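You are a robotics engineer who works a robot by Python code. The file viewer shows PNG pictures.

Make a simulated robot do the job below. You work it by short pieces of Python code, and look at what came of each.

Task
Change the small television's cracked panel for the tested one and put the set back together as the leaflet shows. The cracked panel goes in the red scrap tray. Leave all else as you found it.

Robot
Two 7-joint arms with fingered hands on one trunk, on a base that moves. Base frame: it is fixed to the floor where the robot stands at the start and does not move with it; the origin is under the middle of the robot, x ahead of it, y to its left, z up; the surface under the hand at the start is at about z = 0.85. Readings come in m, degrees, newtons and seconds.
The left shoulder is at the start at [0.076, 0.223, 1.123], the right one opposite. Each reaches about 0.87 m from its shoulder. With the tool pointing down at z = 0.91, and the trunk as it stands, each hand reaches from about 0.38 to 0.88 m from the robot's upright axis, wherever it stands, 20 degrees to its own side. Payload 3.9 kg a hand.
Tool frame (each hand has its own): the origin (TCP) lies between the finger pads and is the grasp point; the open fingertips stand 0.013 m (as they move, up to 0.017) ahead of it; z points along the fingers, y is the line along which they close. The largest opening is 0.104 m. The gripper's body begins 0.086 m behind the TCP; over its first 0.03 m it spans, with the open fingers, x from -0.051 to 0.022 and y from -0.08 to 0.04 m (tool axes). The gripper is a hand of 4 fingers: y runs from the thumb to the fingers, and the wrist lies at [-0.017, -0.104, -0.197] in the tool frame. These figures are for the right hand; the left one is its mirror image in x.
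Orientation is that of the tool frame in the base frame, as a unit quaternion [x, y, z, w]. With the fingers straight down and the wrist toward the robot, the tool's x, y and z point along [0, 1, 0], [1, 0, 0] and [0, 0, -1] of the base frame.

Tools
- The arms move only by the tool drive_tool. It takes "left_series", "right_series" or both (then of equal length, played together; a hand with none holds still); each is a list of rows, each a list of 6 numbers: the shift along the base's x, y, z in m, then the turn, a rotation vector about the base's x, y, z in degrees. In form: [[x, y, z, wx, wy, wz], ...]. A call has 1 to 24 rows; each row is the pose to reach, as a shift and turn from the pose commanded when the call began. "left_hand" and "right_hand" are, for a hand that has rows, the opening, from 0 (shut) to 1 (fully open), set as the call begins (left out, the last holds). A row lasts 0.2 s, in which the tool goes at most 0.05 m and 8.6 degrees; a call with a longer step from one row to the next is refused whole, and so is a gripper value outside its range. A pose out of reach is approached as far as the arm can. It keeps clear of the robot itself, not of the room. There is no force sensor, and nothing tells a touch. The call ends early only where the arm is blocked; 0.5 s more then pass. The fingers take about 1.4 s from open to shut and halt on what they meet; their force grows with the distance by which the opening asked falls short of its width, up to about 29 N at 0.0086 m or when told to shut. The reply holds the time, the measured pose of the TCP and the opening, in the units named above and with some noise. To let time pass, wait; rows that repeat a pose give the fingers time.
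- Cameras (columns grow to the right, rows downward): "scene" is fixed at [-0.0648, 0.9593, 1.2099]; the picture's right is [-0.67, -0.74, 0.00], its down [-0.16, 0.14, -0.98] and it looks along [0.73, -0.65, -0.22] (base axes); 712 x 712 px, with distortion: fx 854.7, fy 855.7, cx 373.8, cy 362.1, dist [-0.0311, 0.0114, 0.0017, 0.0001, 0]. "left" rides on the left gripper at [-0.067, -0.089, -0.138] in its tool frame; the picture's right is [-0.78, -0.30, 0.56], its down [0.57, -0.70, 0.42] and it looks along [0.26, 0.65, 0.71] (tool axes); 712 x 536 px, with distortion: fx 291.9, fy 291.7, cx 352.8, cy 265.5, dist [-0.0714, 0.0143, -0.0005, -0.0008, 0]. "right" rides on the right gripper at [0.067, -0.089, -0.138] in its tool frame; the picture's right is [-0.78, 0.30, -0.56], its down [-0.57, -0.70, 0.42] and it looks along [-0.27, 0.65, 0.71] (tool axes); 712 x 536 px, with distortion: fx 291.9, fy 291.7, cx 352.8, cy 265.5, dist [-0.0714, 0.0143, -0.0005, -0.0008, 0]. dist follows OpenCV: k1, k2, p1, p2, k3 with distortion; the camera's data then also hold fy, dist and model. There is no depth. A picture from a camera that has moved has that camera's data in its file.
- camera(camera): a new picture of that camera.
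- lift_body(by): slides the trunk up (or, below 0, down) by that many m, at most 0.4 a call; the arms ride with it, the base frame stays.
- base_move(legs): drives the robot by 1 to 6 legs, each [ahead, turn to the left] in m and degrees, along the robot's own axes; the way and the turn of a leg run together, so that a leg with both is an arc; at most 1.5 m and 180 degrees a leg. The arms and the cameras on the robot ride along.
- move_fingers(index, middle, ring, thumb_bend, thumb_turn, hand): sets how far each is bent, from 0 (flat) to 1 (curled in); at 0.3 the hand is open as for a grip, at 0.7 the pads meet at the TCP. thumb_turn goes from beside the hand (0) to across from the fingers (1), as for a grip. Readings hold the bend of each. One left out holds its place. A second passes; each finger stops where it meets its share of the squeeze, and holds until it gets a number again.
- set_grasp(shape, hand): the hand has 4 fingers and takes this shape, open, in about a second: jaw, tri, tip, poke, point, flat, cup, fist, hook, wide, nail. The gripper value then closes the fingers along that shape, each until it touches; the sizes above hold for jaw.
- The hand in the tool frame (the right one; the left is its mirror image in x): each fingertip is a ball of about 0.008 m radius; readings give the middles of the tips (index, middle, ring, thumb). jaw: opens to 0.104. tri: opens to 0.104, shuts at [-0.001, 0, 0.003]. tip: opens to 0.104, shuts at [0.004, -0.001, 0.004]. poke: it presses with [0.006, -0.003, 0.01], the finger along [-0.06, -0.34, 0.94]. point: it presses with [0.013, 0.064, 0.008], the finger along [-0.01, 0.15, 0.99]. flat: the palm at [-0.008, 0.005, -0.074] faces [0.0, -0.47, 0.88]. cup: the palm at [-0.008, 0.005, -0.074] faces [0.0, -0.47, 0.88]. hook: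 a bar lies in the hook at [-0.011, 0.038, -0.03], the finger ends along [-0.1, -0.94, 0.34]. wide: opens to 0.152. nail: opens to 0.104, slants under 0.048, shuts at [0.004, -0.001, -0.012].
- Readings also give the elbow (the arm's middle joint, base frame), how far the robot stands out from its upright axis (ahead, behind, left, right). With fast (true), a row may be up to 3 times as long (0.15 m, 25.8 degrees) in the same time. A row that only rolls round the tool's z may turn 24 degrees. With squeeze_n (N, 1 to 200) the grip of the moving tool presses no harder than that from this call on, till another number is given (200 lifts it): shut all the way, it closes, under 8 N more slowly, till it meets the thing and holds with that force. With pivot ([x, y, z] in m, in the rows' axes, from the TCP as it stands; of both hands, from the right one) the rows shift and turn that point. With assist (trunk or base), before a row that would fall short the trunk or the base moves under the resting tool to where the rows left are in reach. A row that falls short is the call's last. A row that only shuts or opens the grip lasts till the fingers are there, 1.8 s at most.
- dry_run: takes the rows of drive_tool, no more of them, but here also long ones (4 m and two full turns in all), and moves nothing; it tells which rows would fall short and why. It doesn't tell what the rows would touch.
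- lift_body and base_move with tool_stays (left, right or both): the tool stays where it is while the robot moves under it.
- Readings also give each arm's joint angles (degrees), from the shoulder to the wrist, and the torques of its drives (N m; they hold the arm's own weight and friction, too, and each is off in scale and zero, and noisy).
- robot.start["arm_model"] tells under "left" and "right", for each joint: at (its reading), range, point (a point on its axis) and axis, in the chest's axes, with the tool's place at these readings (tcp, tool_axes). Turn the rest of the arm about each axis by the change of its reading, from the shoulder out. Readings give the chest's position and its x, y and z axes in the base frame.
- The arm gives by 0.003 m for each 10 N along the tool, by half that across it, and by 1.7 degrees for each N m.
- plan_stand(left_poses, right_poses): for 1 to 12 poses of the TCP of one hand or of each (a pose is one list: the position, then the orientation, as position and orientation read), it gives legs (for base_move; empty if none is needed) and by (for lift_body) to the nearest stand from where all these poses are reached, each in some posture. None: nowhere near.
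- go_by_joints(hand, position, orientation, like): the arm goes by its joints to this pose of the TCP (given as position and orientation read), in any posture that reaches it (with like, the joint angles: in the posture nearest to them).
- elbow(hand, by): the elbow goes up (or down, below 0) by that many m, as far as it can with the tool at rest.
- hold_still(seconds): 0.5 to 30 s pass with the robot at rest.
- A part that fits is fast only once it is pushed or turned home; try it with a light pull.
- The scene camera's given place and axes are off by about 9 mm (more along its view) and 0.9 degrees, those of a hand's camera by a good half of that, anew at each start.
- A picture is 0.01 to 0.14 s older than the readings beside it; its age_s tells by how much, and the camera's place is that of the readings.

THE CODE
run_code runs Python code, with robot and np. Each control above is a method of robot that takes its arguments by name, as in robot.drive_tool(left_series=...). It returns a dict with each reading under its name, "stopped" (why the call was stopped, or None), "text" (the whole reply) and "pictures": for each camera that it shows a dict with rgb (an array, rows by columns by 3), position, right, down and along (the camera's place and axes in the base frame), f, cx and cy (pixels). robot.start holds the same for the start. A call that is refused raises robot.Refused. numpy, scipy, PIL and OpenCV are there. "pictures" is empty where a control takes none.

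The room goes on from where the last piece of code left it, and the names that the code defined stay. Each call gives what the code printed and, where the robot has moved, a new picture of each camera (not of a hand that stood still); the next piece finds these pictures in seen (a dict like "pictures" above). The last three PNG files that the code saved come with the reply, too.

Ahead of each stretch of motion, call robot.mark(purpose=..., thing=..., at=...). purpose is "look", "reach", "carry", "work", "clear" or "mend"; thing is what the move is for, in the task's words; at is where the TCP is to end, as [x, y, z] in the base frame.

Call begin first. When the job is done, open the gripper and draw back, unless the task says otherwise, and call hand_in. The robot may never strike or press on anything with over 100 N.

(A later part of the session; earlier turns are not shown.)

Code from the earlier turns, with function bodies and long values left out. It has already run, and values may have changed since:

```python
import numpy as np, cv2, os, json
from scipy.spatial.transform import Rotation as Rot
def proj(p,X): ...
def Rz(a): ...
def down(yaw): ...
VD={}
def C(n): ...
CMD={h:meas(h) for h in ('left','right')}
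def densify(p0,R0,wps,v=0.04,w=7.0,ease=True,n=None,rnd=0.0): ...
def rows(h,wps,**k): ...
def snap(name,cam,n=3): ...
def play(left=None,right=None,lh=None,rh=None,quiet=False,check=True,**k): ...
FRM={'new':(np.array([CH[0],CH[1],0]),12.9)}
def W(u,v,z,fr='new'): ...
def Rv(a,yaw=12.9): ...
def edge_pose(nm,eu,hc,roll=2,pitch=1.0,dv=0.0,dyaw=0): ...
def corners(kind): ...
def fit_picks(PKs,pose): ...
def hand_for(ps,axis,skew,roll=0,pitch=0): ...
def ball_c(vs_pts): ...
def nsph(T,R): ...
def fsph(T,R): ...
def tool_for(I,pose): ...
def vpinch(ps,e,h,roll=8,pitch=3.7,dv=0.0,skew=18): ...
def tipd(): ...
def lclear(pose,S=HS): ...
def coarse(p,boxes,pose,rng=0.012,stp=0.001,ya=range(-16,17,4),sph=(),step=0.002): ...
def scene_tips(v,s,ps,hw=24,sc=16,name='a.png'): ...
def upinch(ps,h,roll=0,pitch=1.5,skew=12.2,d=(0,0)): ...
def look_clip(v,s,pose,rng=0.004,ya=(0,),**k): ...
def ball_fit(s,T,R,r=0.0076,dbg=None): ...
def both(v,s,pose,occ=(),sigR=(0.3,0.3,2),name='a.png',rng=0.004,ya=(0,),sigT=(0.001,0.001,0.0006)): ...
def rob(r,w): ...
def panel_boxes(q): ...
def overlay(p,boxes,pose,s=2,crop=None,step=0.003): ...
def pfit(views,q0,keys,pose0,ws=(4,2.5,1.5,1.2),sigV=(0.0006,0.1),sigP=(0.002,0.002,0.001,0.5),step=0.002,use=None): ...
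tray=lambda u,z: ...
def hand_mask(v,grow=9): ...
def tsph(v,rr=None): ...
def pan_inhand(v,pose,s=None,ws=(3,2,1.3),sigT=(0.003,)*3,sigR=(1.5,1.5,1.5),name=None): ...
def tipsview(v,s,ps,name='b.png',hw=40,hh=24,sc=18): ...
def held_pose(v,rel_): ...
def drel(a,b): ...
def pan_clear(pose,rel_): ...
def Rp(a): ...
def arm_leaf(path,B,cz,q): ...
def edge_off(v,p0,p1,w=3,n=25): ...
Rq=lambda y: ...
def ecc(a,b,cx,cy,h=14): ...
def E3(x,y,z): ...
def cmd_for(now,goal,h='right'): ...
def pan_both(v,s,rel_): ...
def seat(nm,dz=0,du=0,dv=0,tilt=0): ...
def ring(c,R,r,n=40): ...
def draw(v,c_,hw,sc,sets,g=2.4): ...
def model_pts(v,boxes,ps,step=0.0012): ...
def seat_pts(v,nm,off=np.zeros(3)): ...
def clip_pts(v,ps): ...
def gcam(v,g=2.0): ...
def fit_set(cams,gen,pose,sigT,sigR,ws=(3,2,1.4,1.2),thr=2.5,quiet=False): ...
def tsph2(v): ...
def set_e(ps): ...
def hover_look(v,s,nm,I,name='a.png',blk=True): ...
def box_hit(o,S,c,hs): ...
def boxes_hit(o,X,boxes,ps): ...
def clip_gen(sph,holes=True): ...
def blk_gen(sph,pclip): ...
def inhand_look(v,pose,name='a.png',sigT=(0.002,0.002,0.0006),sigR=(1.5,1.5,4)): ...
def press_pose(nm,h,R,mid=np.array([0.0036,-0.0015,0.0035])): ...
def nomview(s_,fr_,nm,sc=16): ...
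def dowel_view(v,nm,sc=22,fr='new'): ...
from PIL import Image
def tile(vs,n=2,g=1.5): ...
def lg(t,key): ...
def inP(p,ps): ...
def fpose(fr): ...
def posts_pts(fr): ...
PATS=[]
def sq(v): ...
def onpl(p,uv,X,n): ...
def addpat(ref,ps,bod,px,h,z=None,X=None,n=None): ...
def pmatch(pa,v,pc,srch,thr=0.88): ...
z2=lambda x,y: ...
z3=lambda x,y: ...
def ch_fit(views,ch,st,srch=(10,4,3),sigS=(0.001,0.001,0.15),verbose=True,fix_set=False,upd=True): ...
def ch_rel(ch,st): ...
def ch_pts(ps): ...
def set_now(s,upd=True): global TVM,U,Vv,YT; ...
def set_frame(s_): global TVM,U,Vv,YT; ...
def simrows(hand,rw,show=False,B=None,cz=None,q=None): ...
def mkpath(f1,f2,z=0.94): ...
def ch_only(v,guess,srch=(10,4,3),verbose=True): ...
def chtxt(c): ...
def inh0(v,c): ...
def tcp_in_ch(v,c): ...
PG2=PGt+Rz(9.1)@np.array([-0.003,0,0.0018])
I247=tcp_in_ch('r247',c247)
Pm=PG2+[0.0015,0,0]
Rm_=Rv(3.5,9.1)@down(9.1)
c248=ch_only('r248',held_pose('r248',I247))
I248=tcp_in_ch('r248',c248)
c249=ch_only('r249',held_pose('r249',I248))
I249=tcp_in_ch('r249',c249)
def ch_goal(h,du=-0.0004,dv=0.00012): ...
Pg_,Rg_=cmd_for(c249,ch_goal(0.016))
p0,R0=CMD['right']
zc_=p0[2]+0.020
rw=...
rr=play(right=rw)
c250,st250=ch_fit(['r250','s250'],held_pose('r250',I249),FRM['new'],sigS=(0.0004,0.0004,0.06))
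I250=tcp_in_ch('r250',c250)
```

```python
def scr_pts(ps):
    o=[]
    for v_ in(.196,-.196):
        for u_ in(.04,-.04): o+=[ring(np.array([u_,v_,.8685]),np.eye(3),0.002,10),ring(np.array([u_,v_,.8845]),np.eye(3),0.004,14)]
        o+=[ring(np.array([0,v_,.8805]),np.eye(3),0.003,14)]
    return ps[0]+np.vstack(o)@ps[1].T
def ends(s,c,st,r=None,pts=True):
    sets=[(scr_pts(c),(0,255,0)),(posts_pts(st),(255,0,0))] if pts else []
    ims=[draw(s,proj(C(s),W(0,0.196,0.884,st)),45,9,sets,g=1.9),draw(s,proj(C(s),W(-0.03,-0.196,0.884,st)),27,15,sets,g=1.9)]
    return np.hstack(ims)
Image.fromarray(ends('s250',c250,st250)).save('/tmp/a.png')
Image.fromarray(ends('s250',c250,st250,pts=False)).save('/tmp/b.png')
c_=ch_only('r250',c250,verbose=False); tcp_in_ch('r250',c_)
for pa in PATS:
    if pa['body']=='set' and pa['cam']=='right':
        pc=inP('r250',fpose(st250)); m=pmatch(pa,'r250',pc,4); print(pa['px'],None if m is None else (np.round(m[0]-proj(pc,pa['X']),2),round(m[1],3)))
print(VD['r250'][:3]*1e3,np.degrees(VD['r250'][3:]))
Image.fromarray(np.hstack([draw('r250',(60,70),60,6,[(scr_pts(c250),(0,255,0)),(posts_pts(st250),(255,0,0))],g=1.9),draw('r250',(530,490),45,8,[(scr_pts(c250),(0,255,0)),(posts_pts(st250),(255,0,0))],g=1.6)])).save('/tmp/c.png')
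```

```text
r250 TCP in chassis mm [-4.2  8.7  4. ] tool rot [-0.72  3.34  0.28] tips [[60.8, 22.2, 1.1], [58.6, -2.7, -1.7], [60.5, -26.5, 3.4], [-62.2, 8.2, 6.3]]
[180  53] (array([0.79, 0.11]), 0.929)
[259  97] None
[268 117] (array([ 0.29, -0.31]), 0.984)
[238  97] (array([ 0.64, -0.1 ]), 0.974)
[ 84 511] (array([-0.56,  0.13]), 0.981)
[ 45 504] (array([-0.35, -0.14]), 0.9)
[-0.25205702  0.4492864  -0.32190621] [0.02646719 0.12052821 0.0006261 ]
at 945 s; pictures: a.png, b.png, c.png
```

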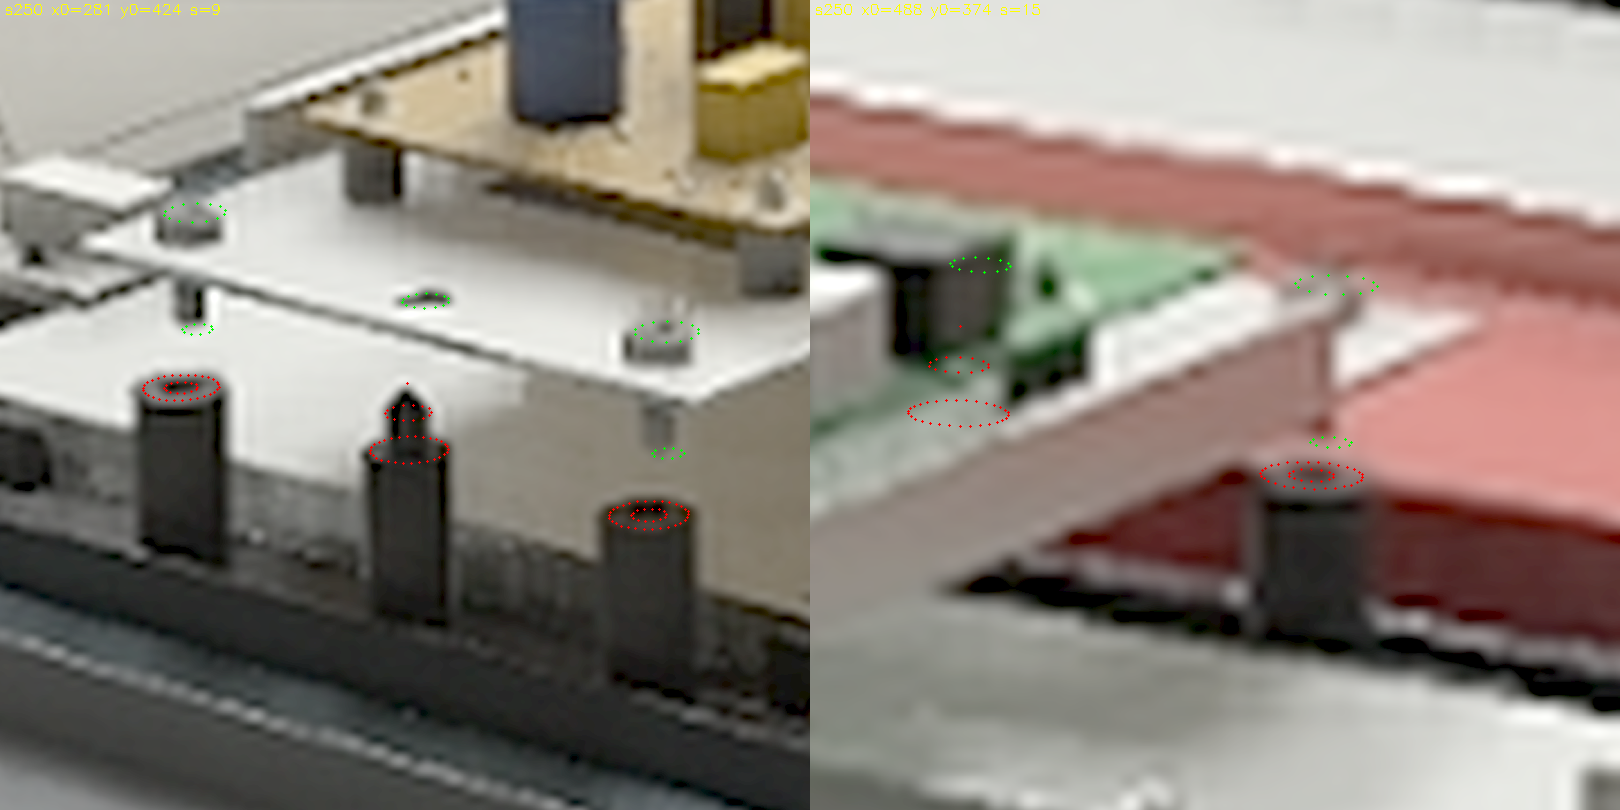

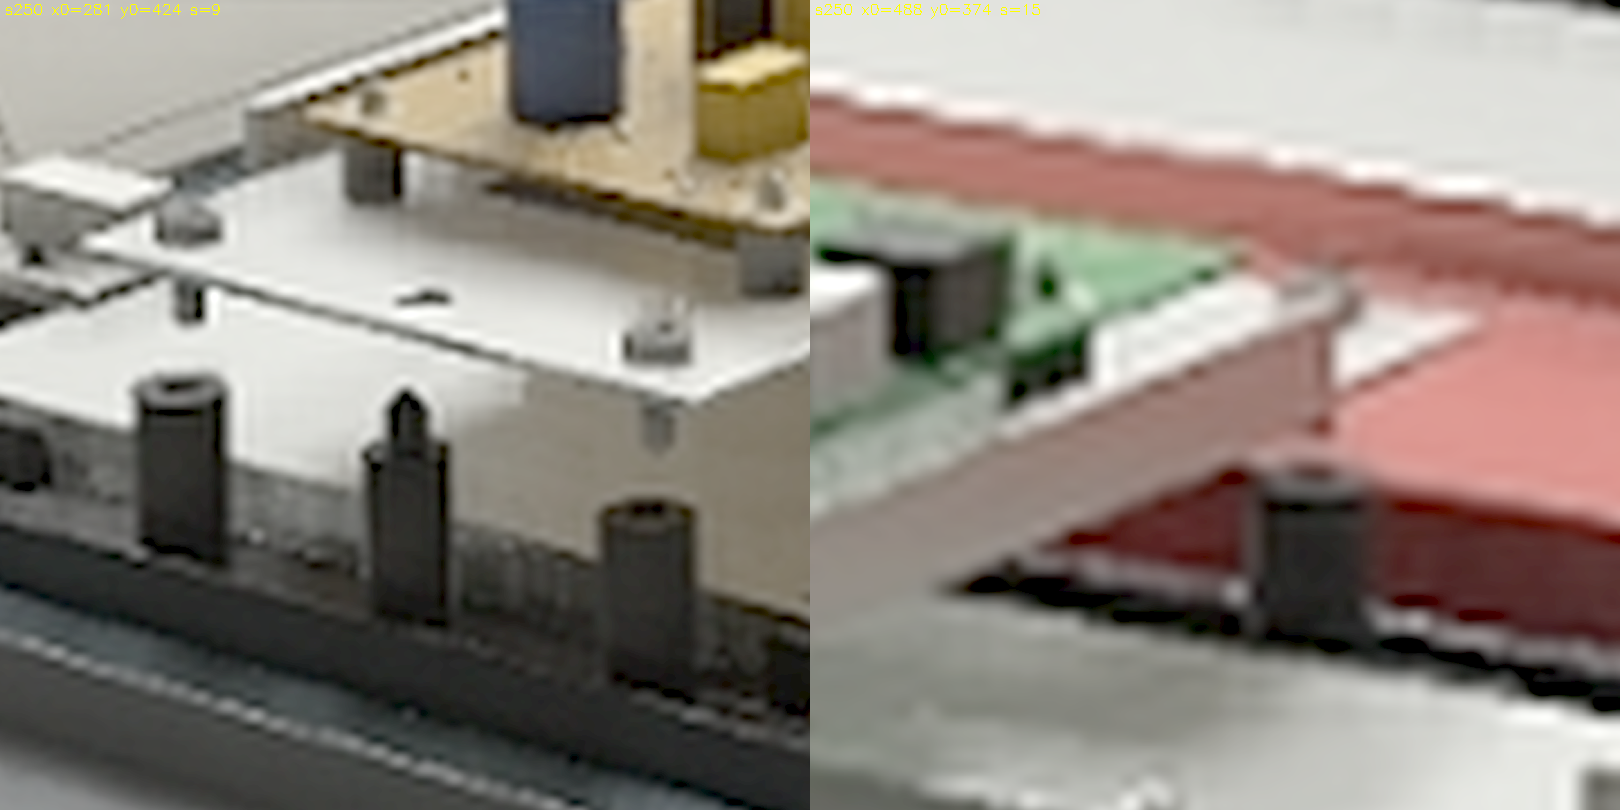

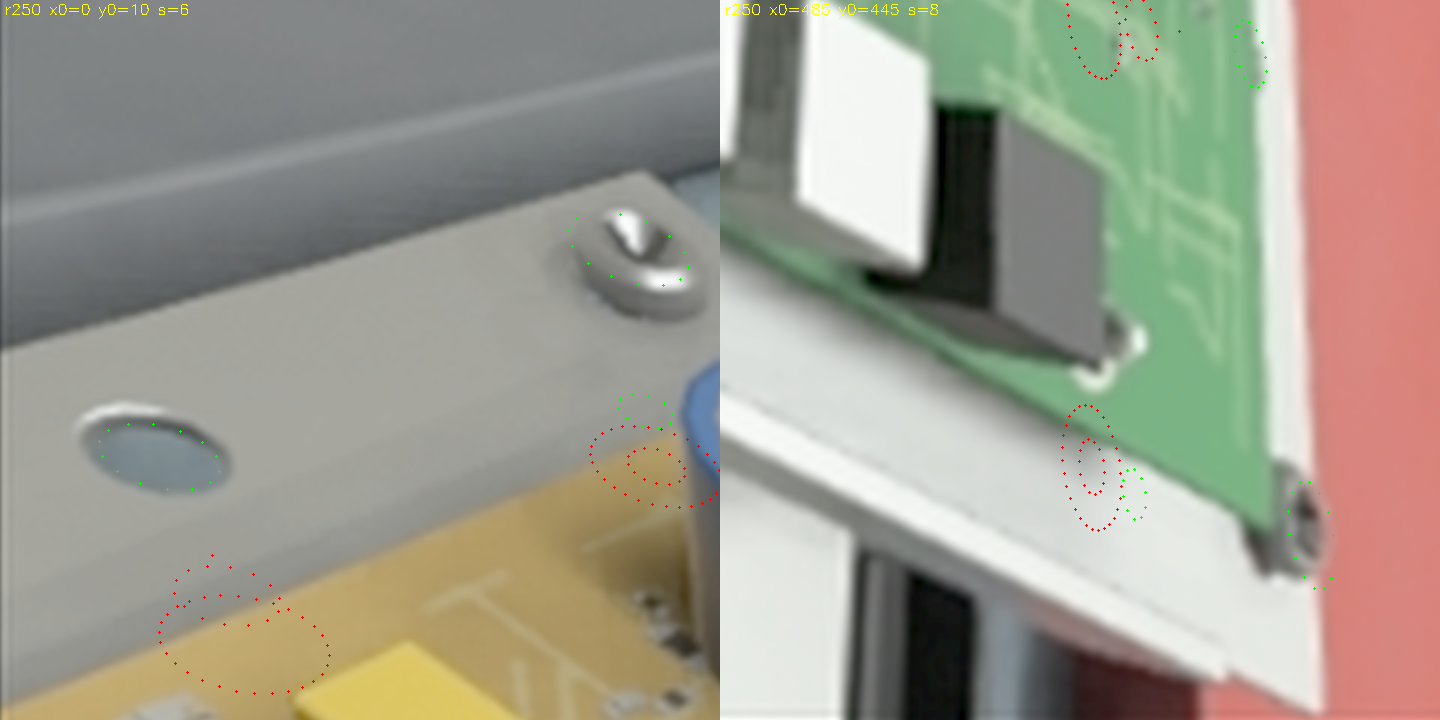

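```python
Pg_,Rg_=cmd_for(c250,(W(-0.00065,0.0001,0.0135,st250),Rz(st250[1])))
print((Pg_-CMD['right'][0])*1e3)
rr=play(right=densify(*CMD['right'],[(Pg_,Rg_)],n=4),check=False)
def ch_look(n,I,sig=(0.0004,0.0004,0.06)):
    snap('r%d'%n,'right',4); snap('s%d'%n,'scene',5)
    c,st=ch_fit(['r%d'%n,'s%d'%n],held_pose('r%d'%n,I),FRM['new'],sigS=sig); return c,st,tcp_in_ch('r%d'%n,c)
c251,st251,I251=ch_look(251,I250)
Image.fromarray(ends('s251',c251,st251)).save('/tmp/a.png')
```

```text
[ 0.60996558  1.95402215 -2.25904571]
right p [0.6864 0.199  0.8959] err mm [0.2 0.1 0.1] deg [ 0.47 -0.18 -0.12] w 0.1009 q [69.3, 77.3, -107.1, 123.5, 25.6, -57.0, 110.0] tq [15.11, 5.96, 9.41, -0.03, -1.79, -0.26, 0.02]
t 945.9 stopped None chest [0.1167, 0.1731, 1.2682]
[('r251', 'ch', 28, 0.21), ('r251', 'set', 5, 0.54), ('r251', 'world', 21, 0.04), ('s251', 'ch', 13, 0.24), ('s251', 'set', 15, 0.24)] set d [-0.15 -0.15] -0.023
  left hole [-0.5   0.37 14.96] right hole [ 0.47  0.39 11.78] rot [ 0.47 -0.19  0.14]
r251 TCP in chassis mm [-2.4  9.5  4.2] tool rot [-0.9   3.22  0.28] tips [[62.6, 23.0, 1.5], [60.3, -1.9, -1.3], [61.8, -24.2, 2.3], [-60.5, 8.9, 6.4]]
at 946 s; pictures: scene, a.png
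```

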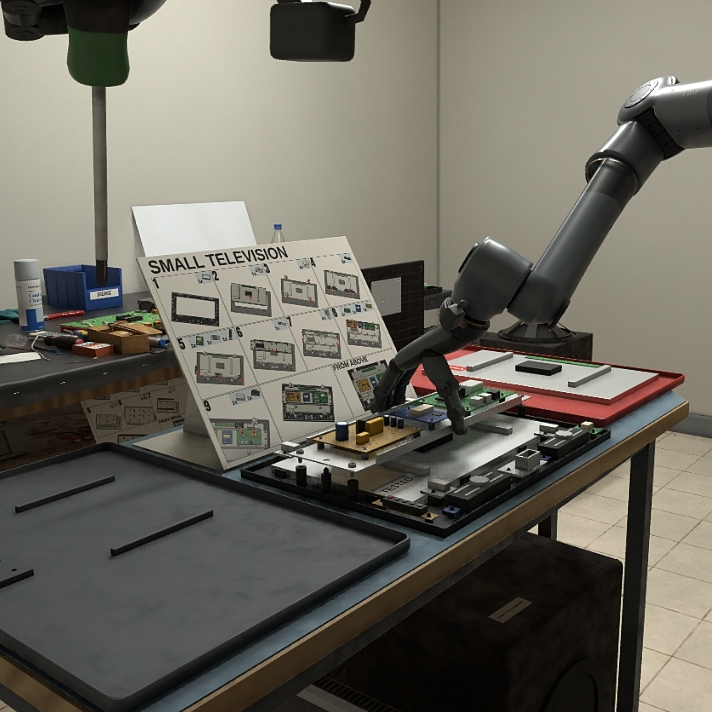

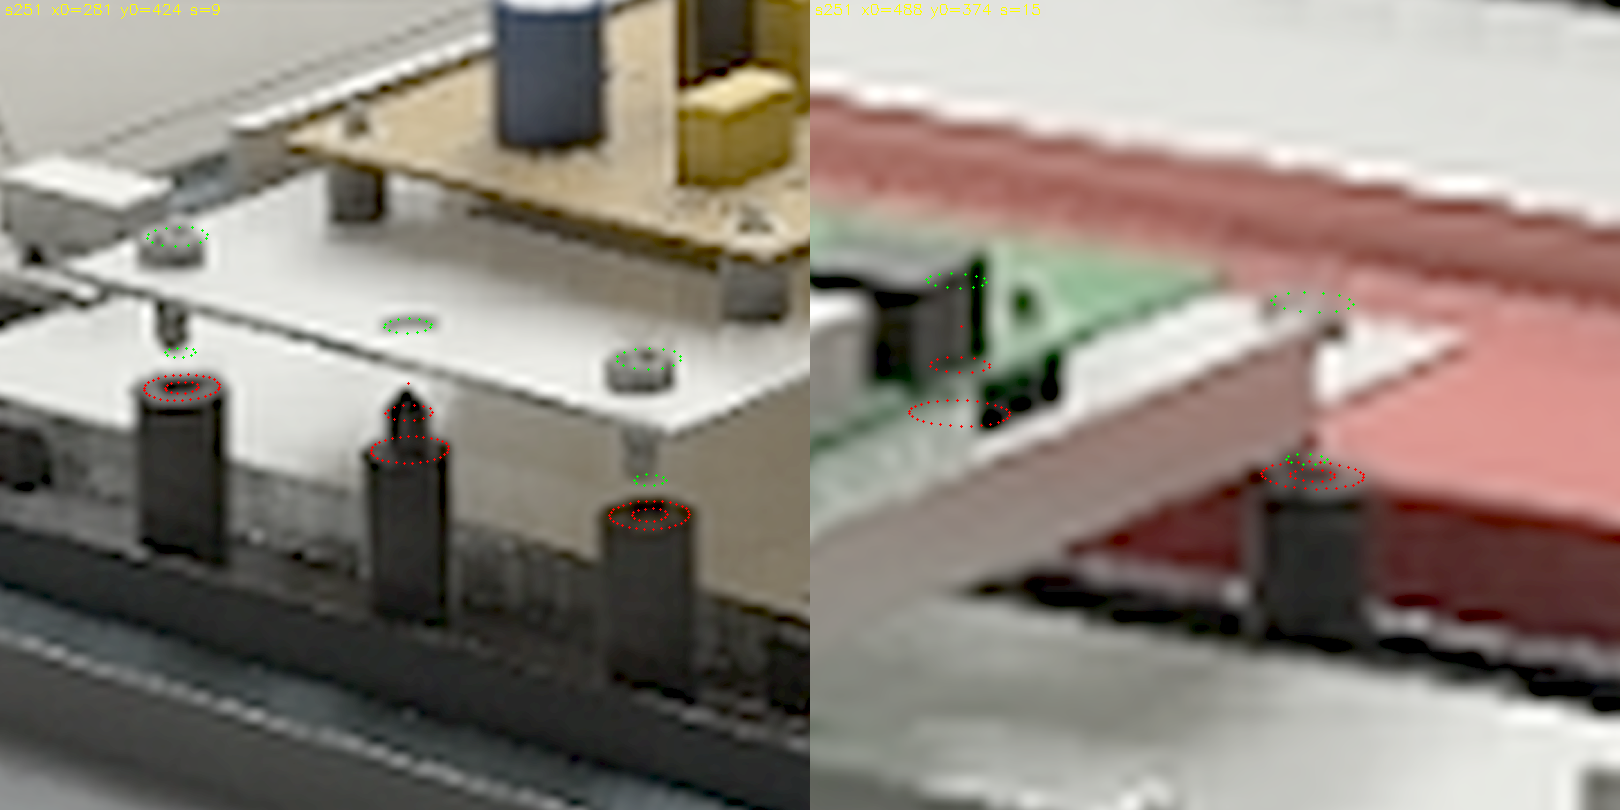

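```python
Pg_,Rg_=cmd_for(c251,(W(-0.0007,0.0000,0.012,st251),Rz(st251[1])))
print((Pg_-CMD['right'][0])*1e3)
rr=play(right=densify(*CMD['right'],[(Pg_,Rg_)],n=4),check=False)
c252,st252,I252=ch_look(252,I251)
Image.fromarray(ends('s252',c252,st252)).save('/tmp/a.png')
```

```text
[-0.5798099  -0.43867761 -1.42682703]
right p [0.6858 0.1979 0.8929] err mm [ 0.2 -0.6 -1.5] deg [ 0.14 -0.19  0.21] w 0.101 q [69.3, 76.9, -107.1, 123.3, 26.0, -57.6, 109.7] tq [15.25, 6.98, 9.84, 0.15, -1.8, -0.36, 0.03]
t 947.2 stopped None chest [0.1167, 0.173, 1.2682]
[('r252', 'ch', 29, 0.26), ('r252', 'set', 5, 0.64), ('r252', 'world', 21, 0.04), ('s252', 'ch', 14, 0.25), ('s252', 'set', 16, 0.22)] set d [-0.17 -0.22] -0.035
  left hole [-1.36 -0.26 10.6 ] right hole [-0.23 -0.25 12.8 ] rot [-0.32 -0.03  0.16]
r252 TCP in chassis mm [-2.3  8.6  4.4] tool rot [-0.76  3.35  0.21] tips [[62.7, 22.1, 1.5], [60.5, -2.9, -1.3], [61.9, -25.1, 2.2], [-60.3, 8.1, 6.7]]
at 947 s; pictures: scene, a.png
```

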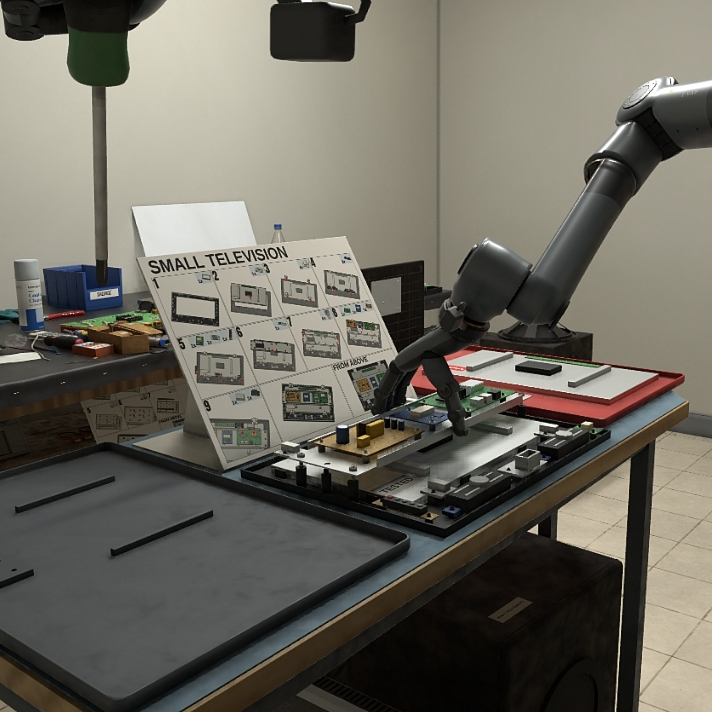

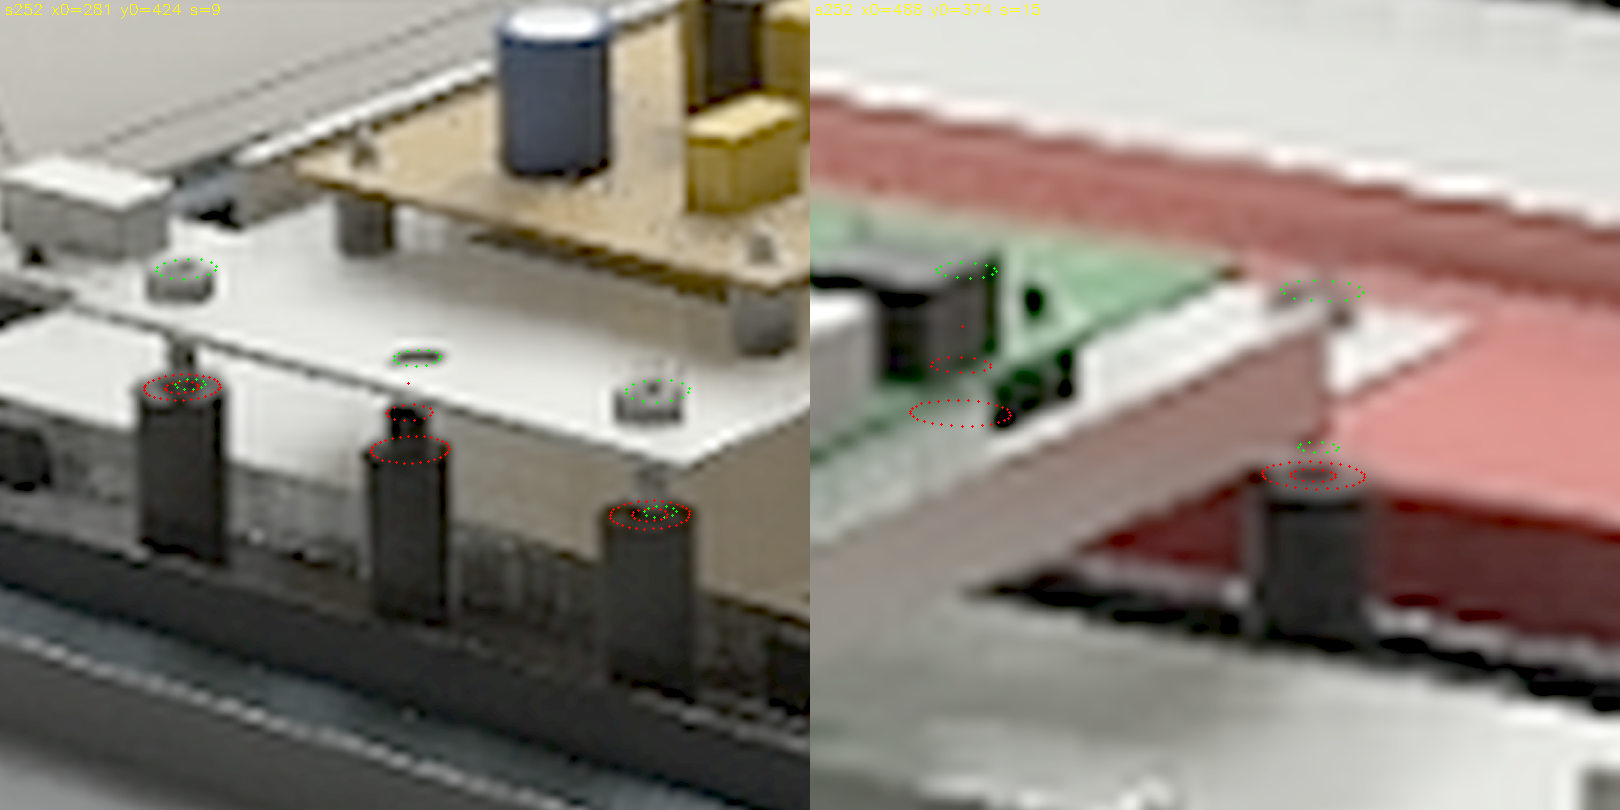

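```python
Pg_,Rg_=cmd_for(c252,(W(-0.0007,-0.0001,0.0068,st252),Rz(st252[1]+0.06)@Rot.from_euler('x',-0.2,degrees=True).as_matrix()))
def about(c,dP,rot):
    m=c[0]+c[1]@[0,0,.8785]; dR=Rot.from_rotvec(np.radians(Rz(YT)@np.array(rot,float))).as_matrix(); R=dR@c[1]; return (m+Rz(YT)@np.array(dP,float)-R@[0,0,.8785],R)
Pg_,Rg_=cmd_for(c252,about(c252,[0.0001,0.0001,-0.005],[0.12,0,-0.10]))
print((Pg_-CMD['right'][0])*1e3)
rr=play(right=densify(*CMD['right'],[(Pg_,Rg_)],n=6),check=False)
c253,st253,I253=ch_look(253,I252)
Image.fromarray(ends('s253',c253,st253)).save('/tmp/a.png')
Image.fromarray(np.hstack([draw('r253',(60,70),60,6,[],g=1.9),draw('r253',(530,490),45,8,[],g=1.6)])).save('/tmp/c.png')
```

```text
[ 0.09795301  0.1182287  -4.98027799]
right p [0.687  0.1978 0.8891] err mm [ 1.3 -0.8 -0.3] deg [ 0.08 -0.13 -0.18] w 0.101 q [68.8, 76.2, -107.0, 122.6, 25.8, -57.7, 110.3] tq [16.04, 7.33, 9.81, 0.55, -1.81, -0.33, -0.03]
t 948.9 stopped None chest [0.1167, 0.173, 1.2682]
[('r253', 'ch', 28, 0.2), ('r253', 'set', 5, 0.7), ('r253', 'world', 20, 0.04), ('s253', 'ch', 14, 0.17), ('s253', 'set', 16, 0.22)] set d [-0.19 -0.22] -0.039
  left hole [-0.39 -0.61  2.9 ] right hole [ 0.29 -0.52 11.54] rot [-1.26 -0.06  0.1 ]
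r253 TCP in chassis mm [-3.1  9.5  4.2] tool rot [ 0.08  3.36 -0.21] tips [[62.0, 22.5, 1.5], [59.6, -2.4, -1.7], [61.5, -25.0, 1.9], [-61.1, 9.4, 6.5]]
at 949 s; pictures: scene, right, a.png, c.png
```

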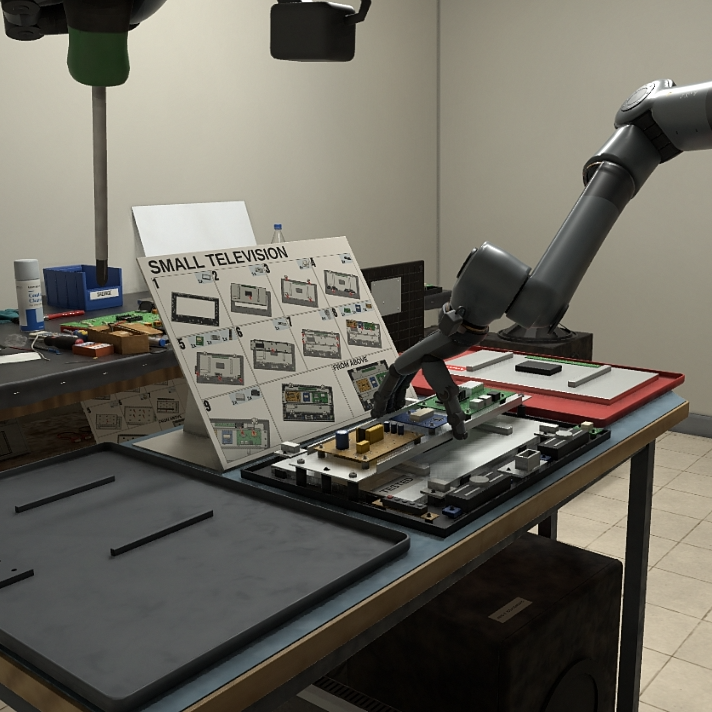

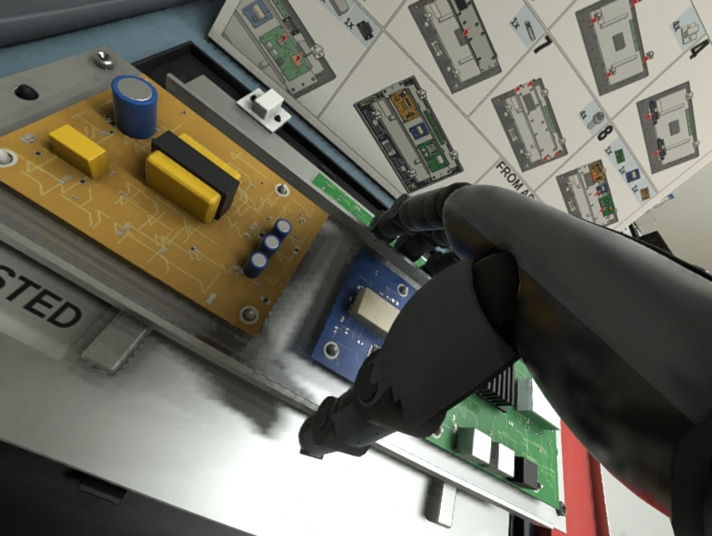

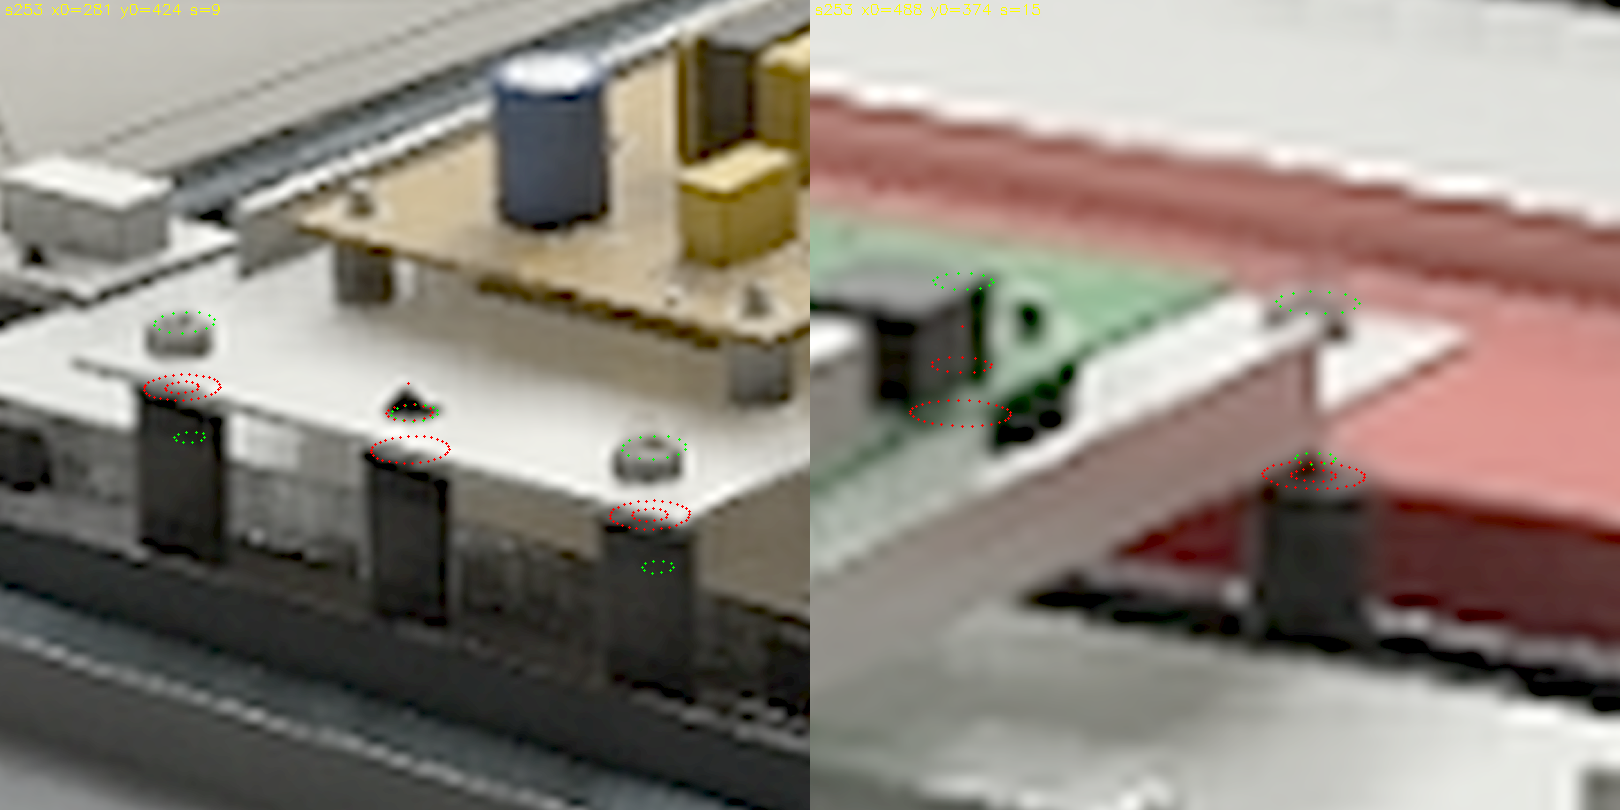

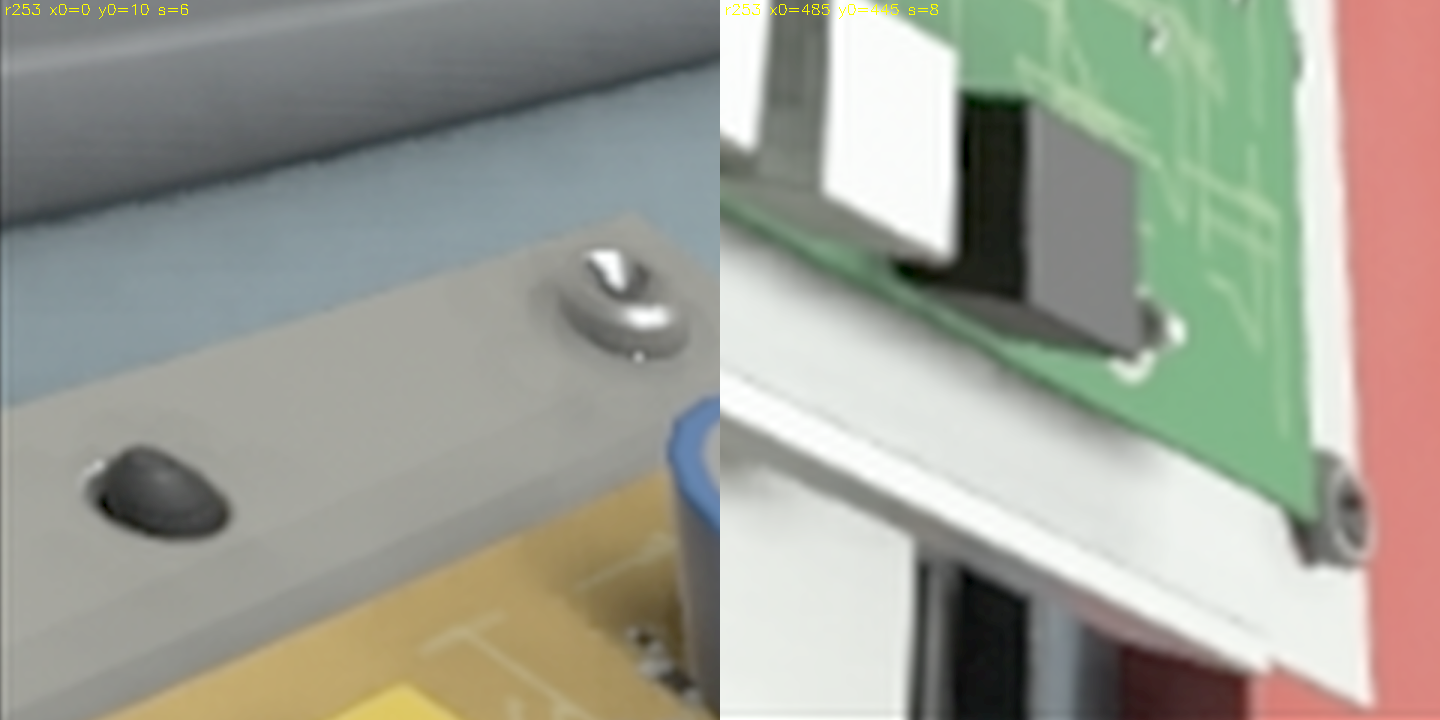

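```python
P1_,R1_=cmd_for(c253,about(c253,[-0.0004,0.0002,-0.0004],[0.1,0,-0.12]))
P2_,R2_=cmd_for(c253,about(c253,[-0.0004,0.0002,-0.0038],[0.45,0,-0.12]))
rr=play(right=densify(*CMD['right'],[(P1_,R1_)],n=2)+densify(P1_,R1_,[(P2_,R2_)],n=6),check=False)
c254,st254,I254=ch_look(254,I253)
Image.fromarray(ends('s254',c254,st254)).save('/tmp/a.png')
Image.fromarray(np.hstack([draw('r254',(60,70),60,6,[],g=1.9),draw('r254',(530,490),45,8,[],g=1.6)])).save('/tmp/c.png')
```

```text
right p [0.6868 0.1983 0.8854] err mm [ 1.5 -0.4 -0.3] deg [-0.37 -0.2  -0.22] w 0.101 q [68.2, 75.6, -106.9, 122.0, 25.4, -57.7, 110.7] tq [15.34, 5.99, 9.77, 0.32, -1.85, -0.07, 0.02]
t 951.8 stopped None chest [0.1168, 0.1727, 1.2682]
[('r254', 'ch', 28, 0.16), ('r254', 'set', 6, 0.73), ('r254', 'world', 19, 0.05), ('s254', 'ch', 14, 0.25), ('s254', 'set', 16, 0.23)] set d [-0.21 -0.18] -0.038
  left hole [-0.02  0.5  -0.02] right hole [-0.43  0.55  6.2 ] rot [-0.91 -0.09 -0.06]
r254 TCP in chassis mm [-2.8  9.5  4.7] tool rot [-0.05  3.49 -0.17] tips [[62.2, 22.5, 1.8], [59.8, -2.4, -1.3], [62.2, -25.7, 4.5], [-60.9, 9.4, 7.1]]
at 952 s; pictures: scene, right, a.png, c.png
```

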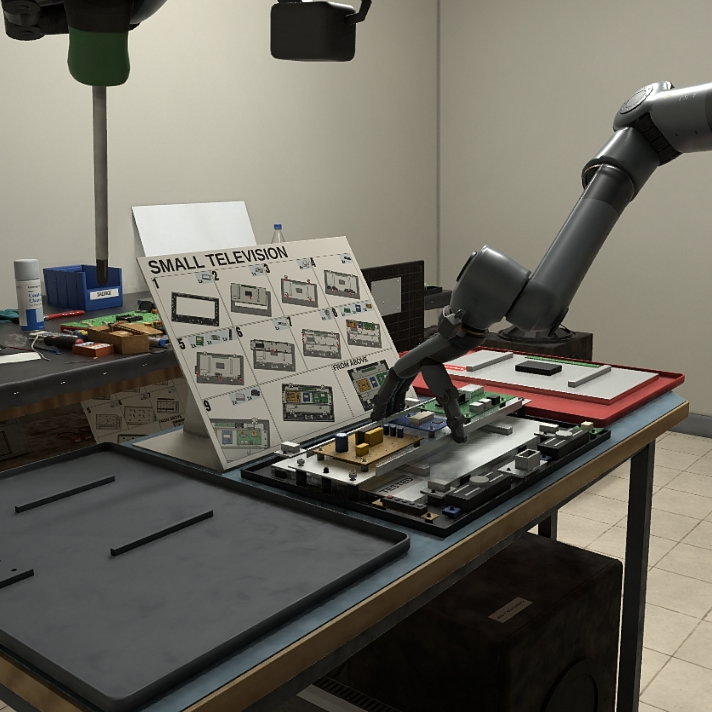

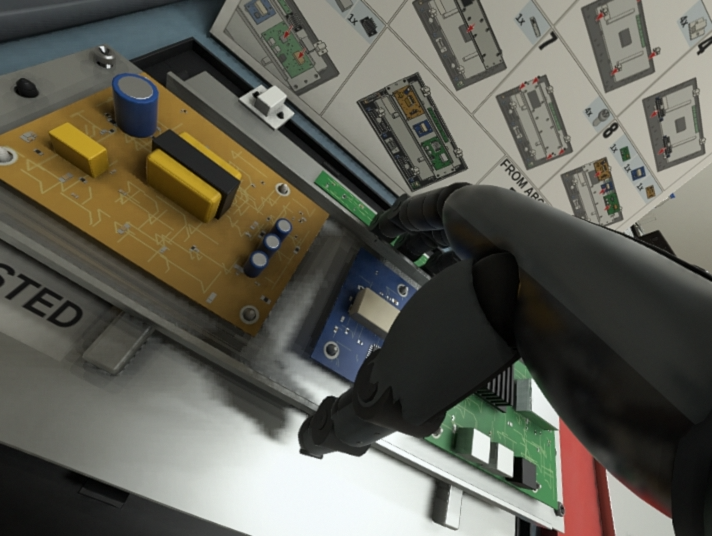

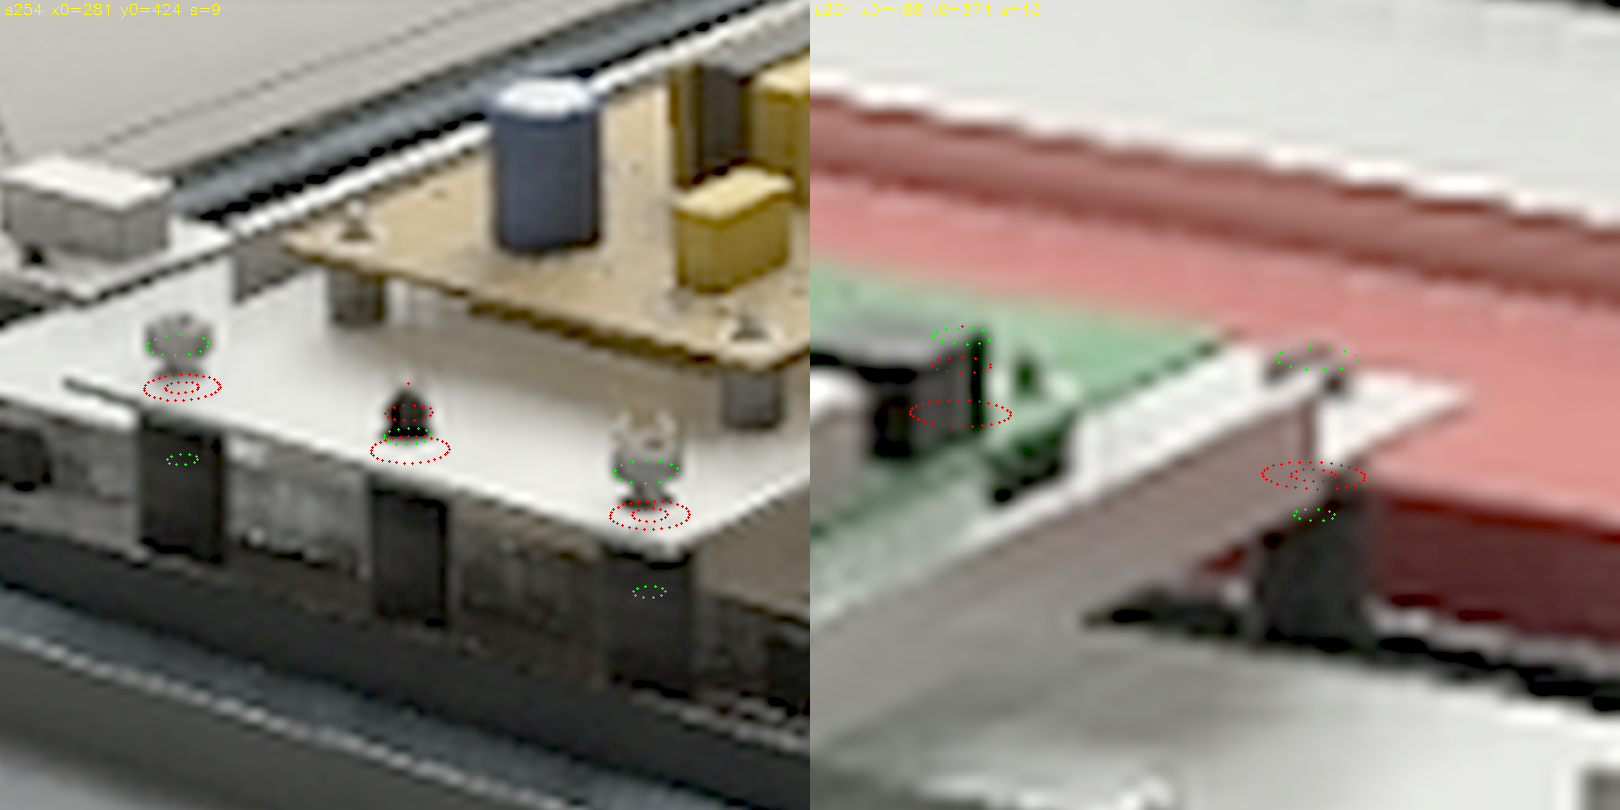

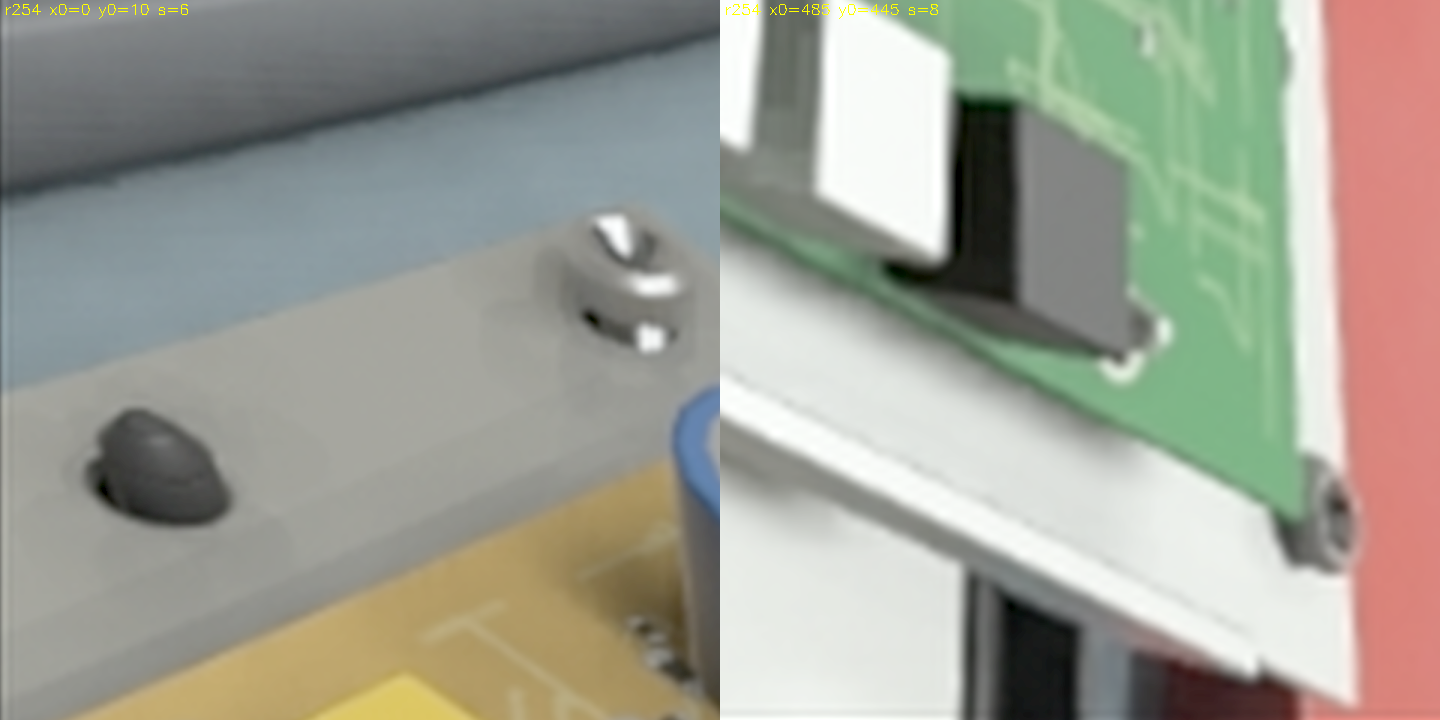

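```python
P2_,R2_=cmd_for(c254,about(c254,[0,-0.0002,-0.0040],[0.55,0,0.03]))
rr=play(right=densify(*CMD['right'],[(P2_,R2_)],n=6),check=False)
c255,st255,I255=ch_look(255,I254)
Image.fromarray(ends('s255',c255,st255)).save('/tmp/a.png')
Image.fromarray(np.hstack([draw('r255',(60,70),60,6,[],g=1.9),draw('r255',(530,490),45,8,[],g=1.6)])).save('/tmp/c.png')
```

```text
right p [0.6868 0.1993 0.8841] err mm [1.4 0.8 2.3] deg [ 0.15 -0.29 -0.29] w 0.097 q [67.5, 75.8, -106.7, 121.8, 24.3, -56.7, 111.4] tq [11.71, 4.79, 6.39, 2.02, -0.78, 0.26, -0.24]
t 953.5 stopped None chest [0.1163, 0.1728, 1.2683]
[('r255', 'ch', 29, 0.2), ('r255', 'set', 6, 0.78), ('r255', 'world', 18, 0.05), ('s255', 'ch', 14, 0.18), ('s255', 'set', 16, 0.21)] set d [-0.22 -0.2 ] -0.045
  left hole [-0.5   0.55 -0.11] right hole [-0.48  0.55 -0.07] rot [-0.01 -0.01  0.  ]
r255 TCP in chassis mm [-2.8 10.2  6.5] tool rot [-0.09  3.13 -0.15] tips [[57.4, 22.6, 1.9], [55.9, -1.6, -0.4], [59.5, -24.9, 5.1], [-57.7, 10.0, 7.2]]
at 953 s; pictures: scene, right, a.png, c.png
```

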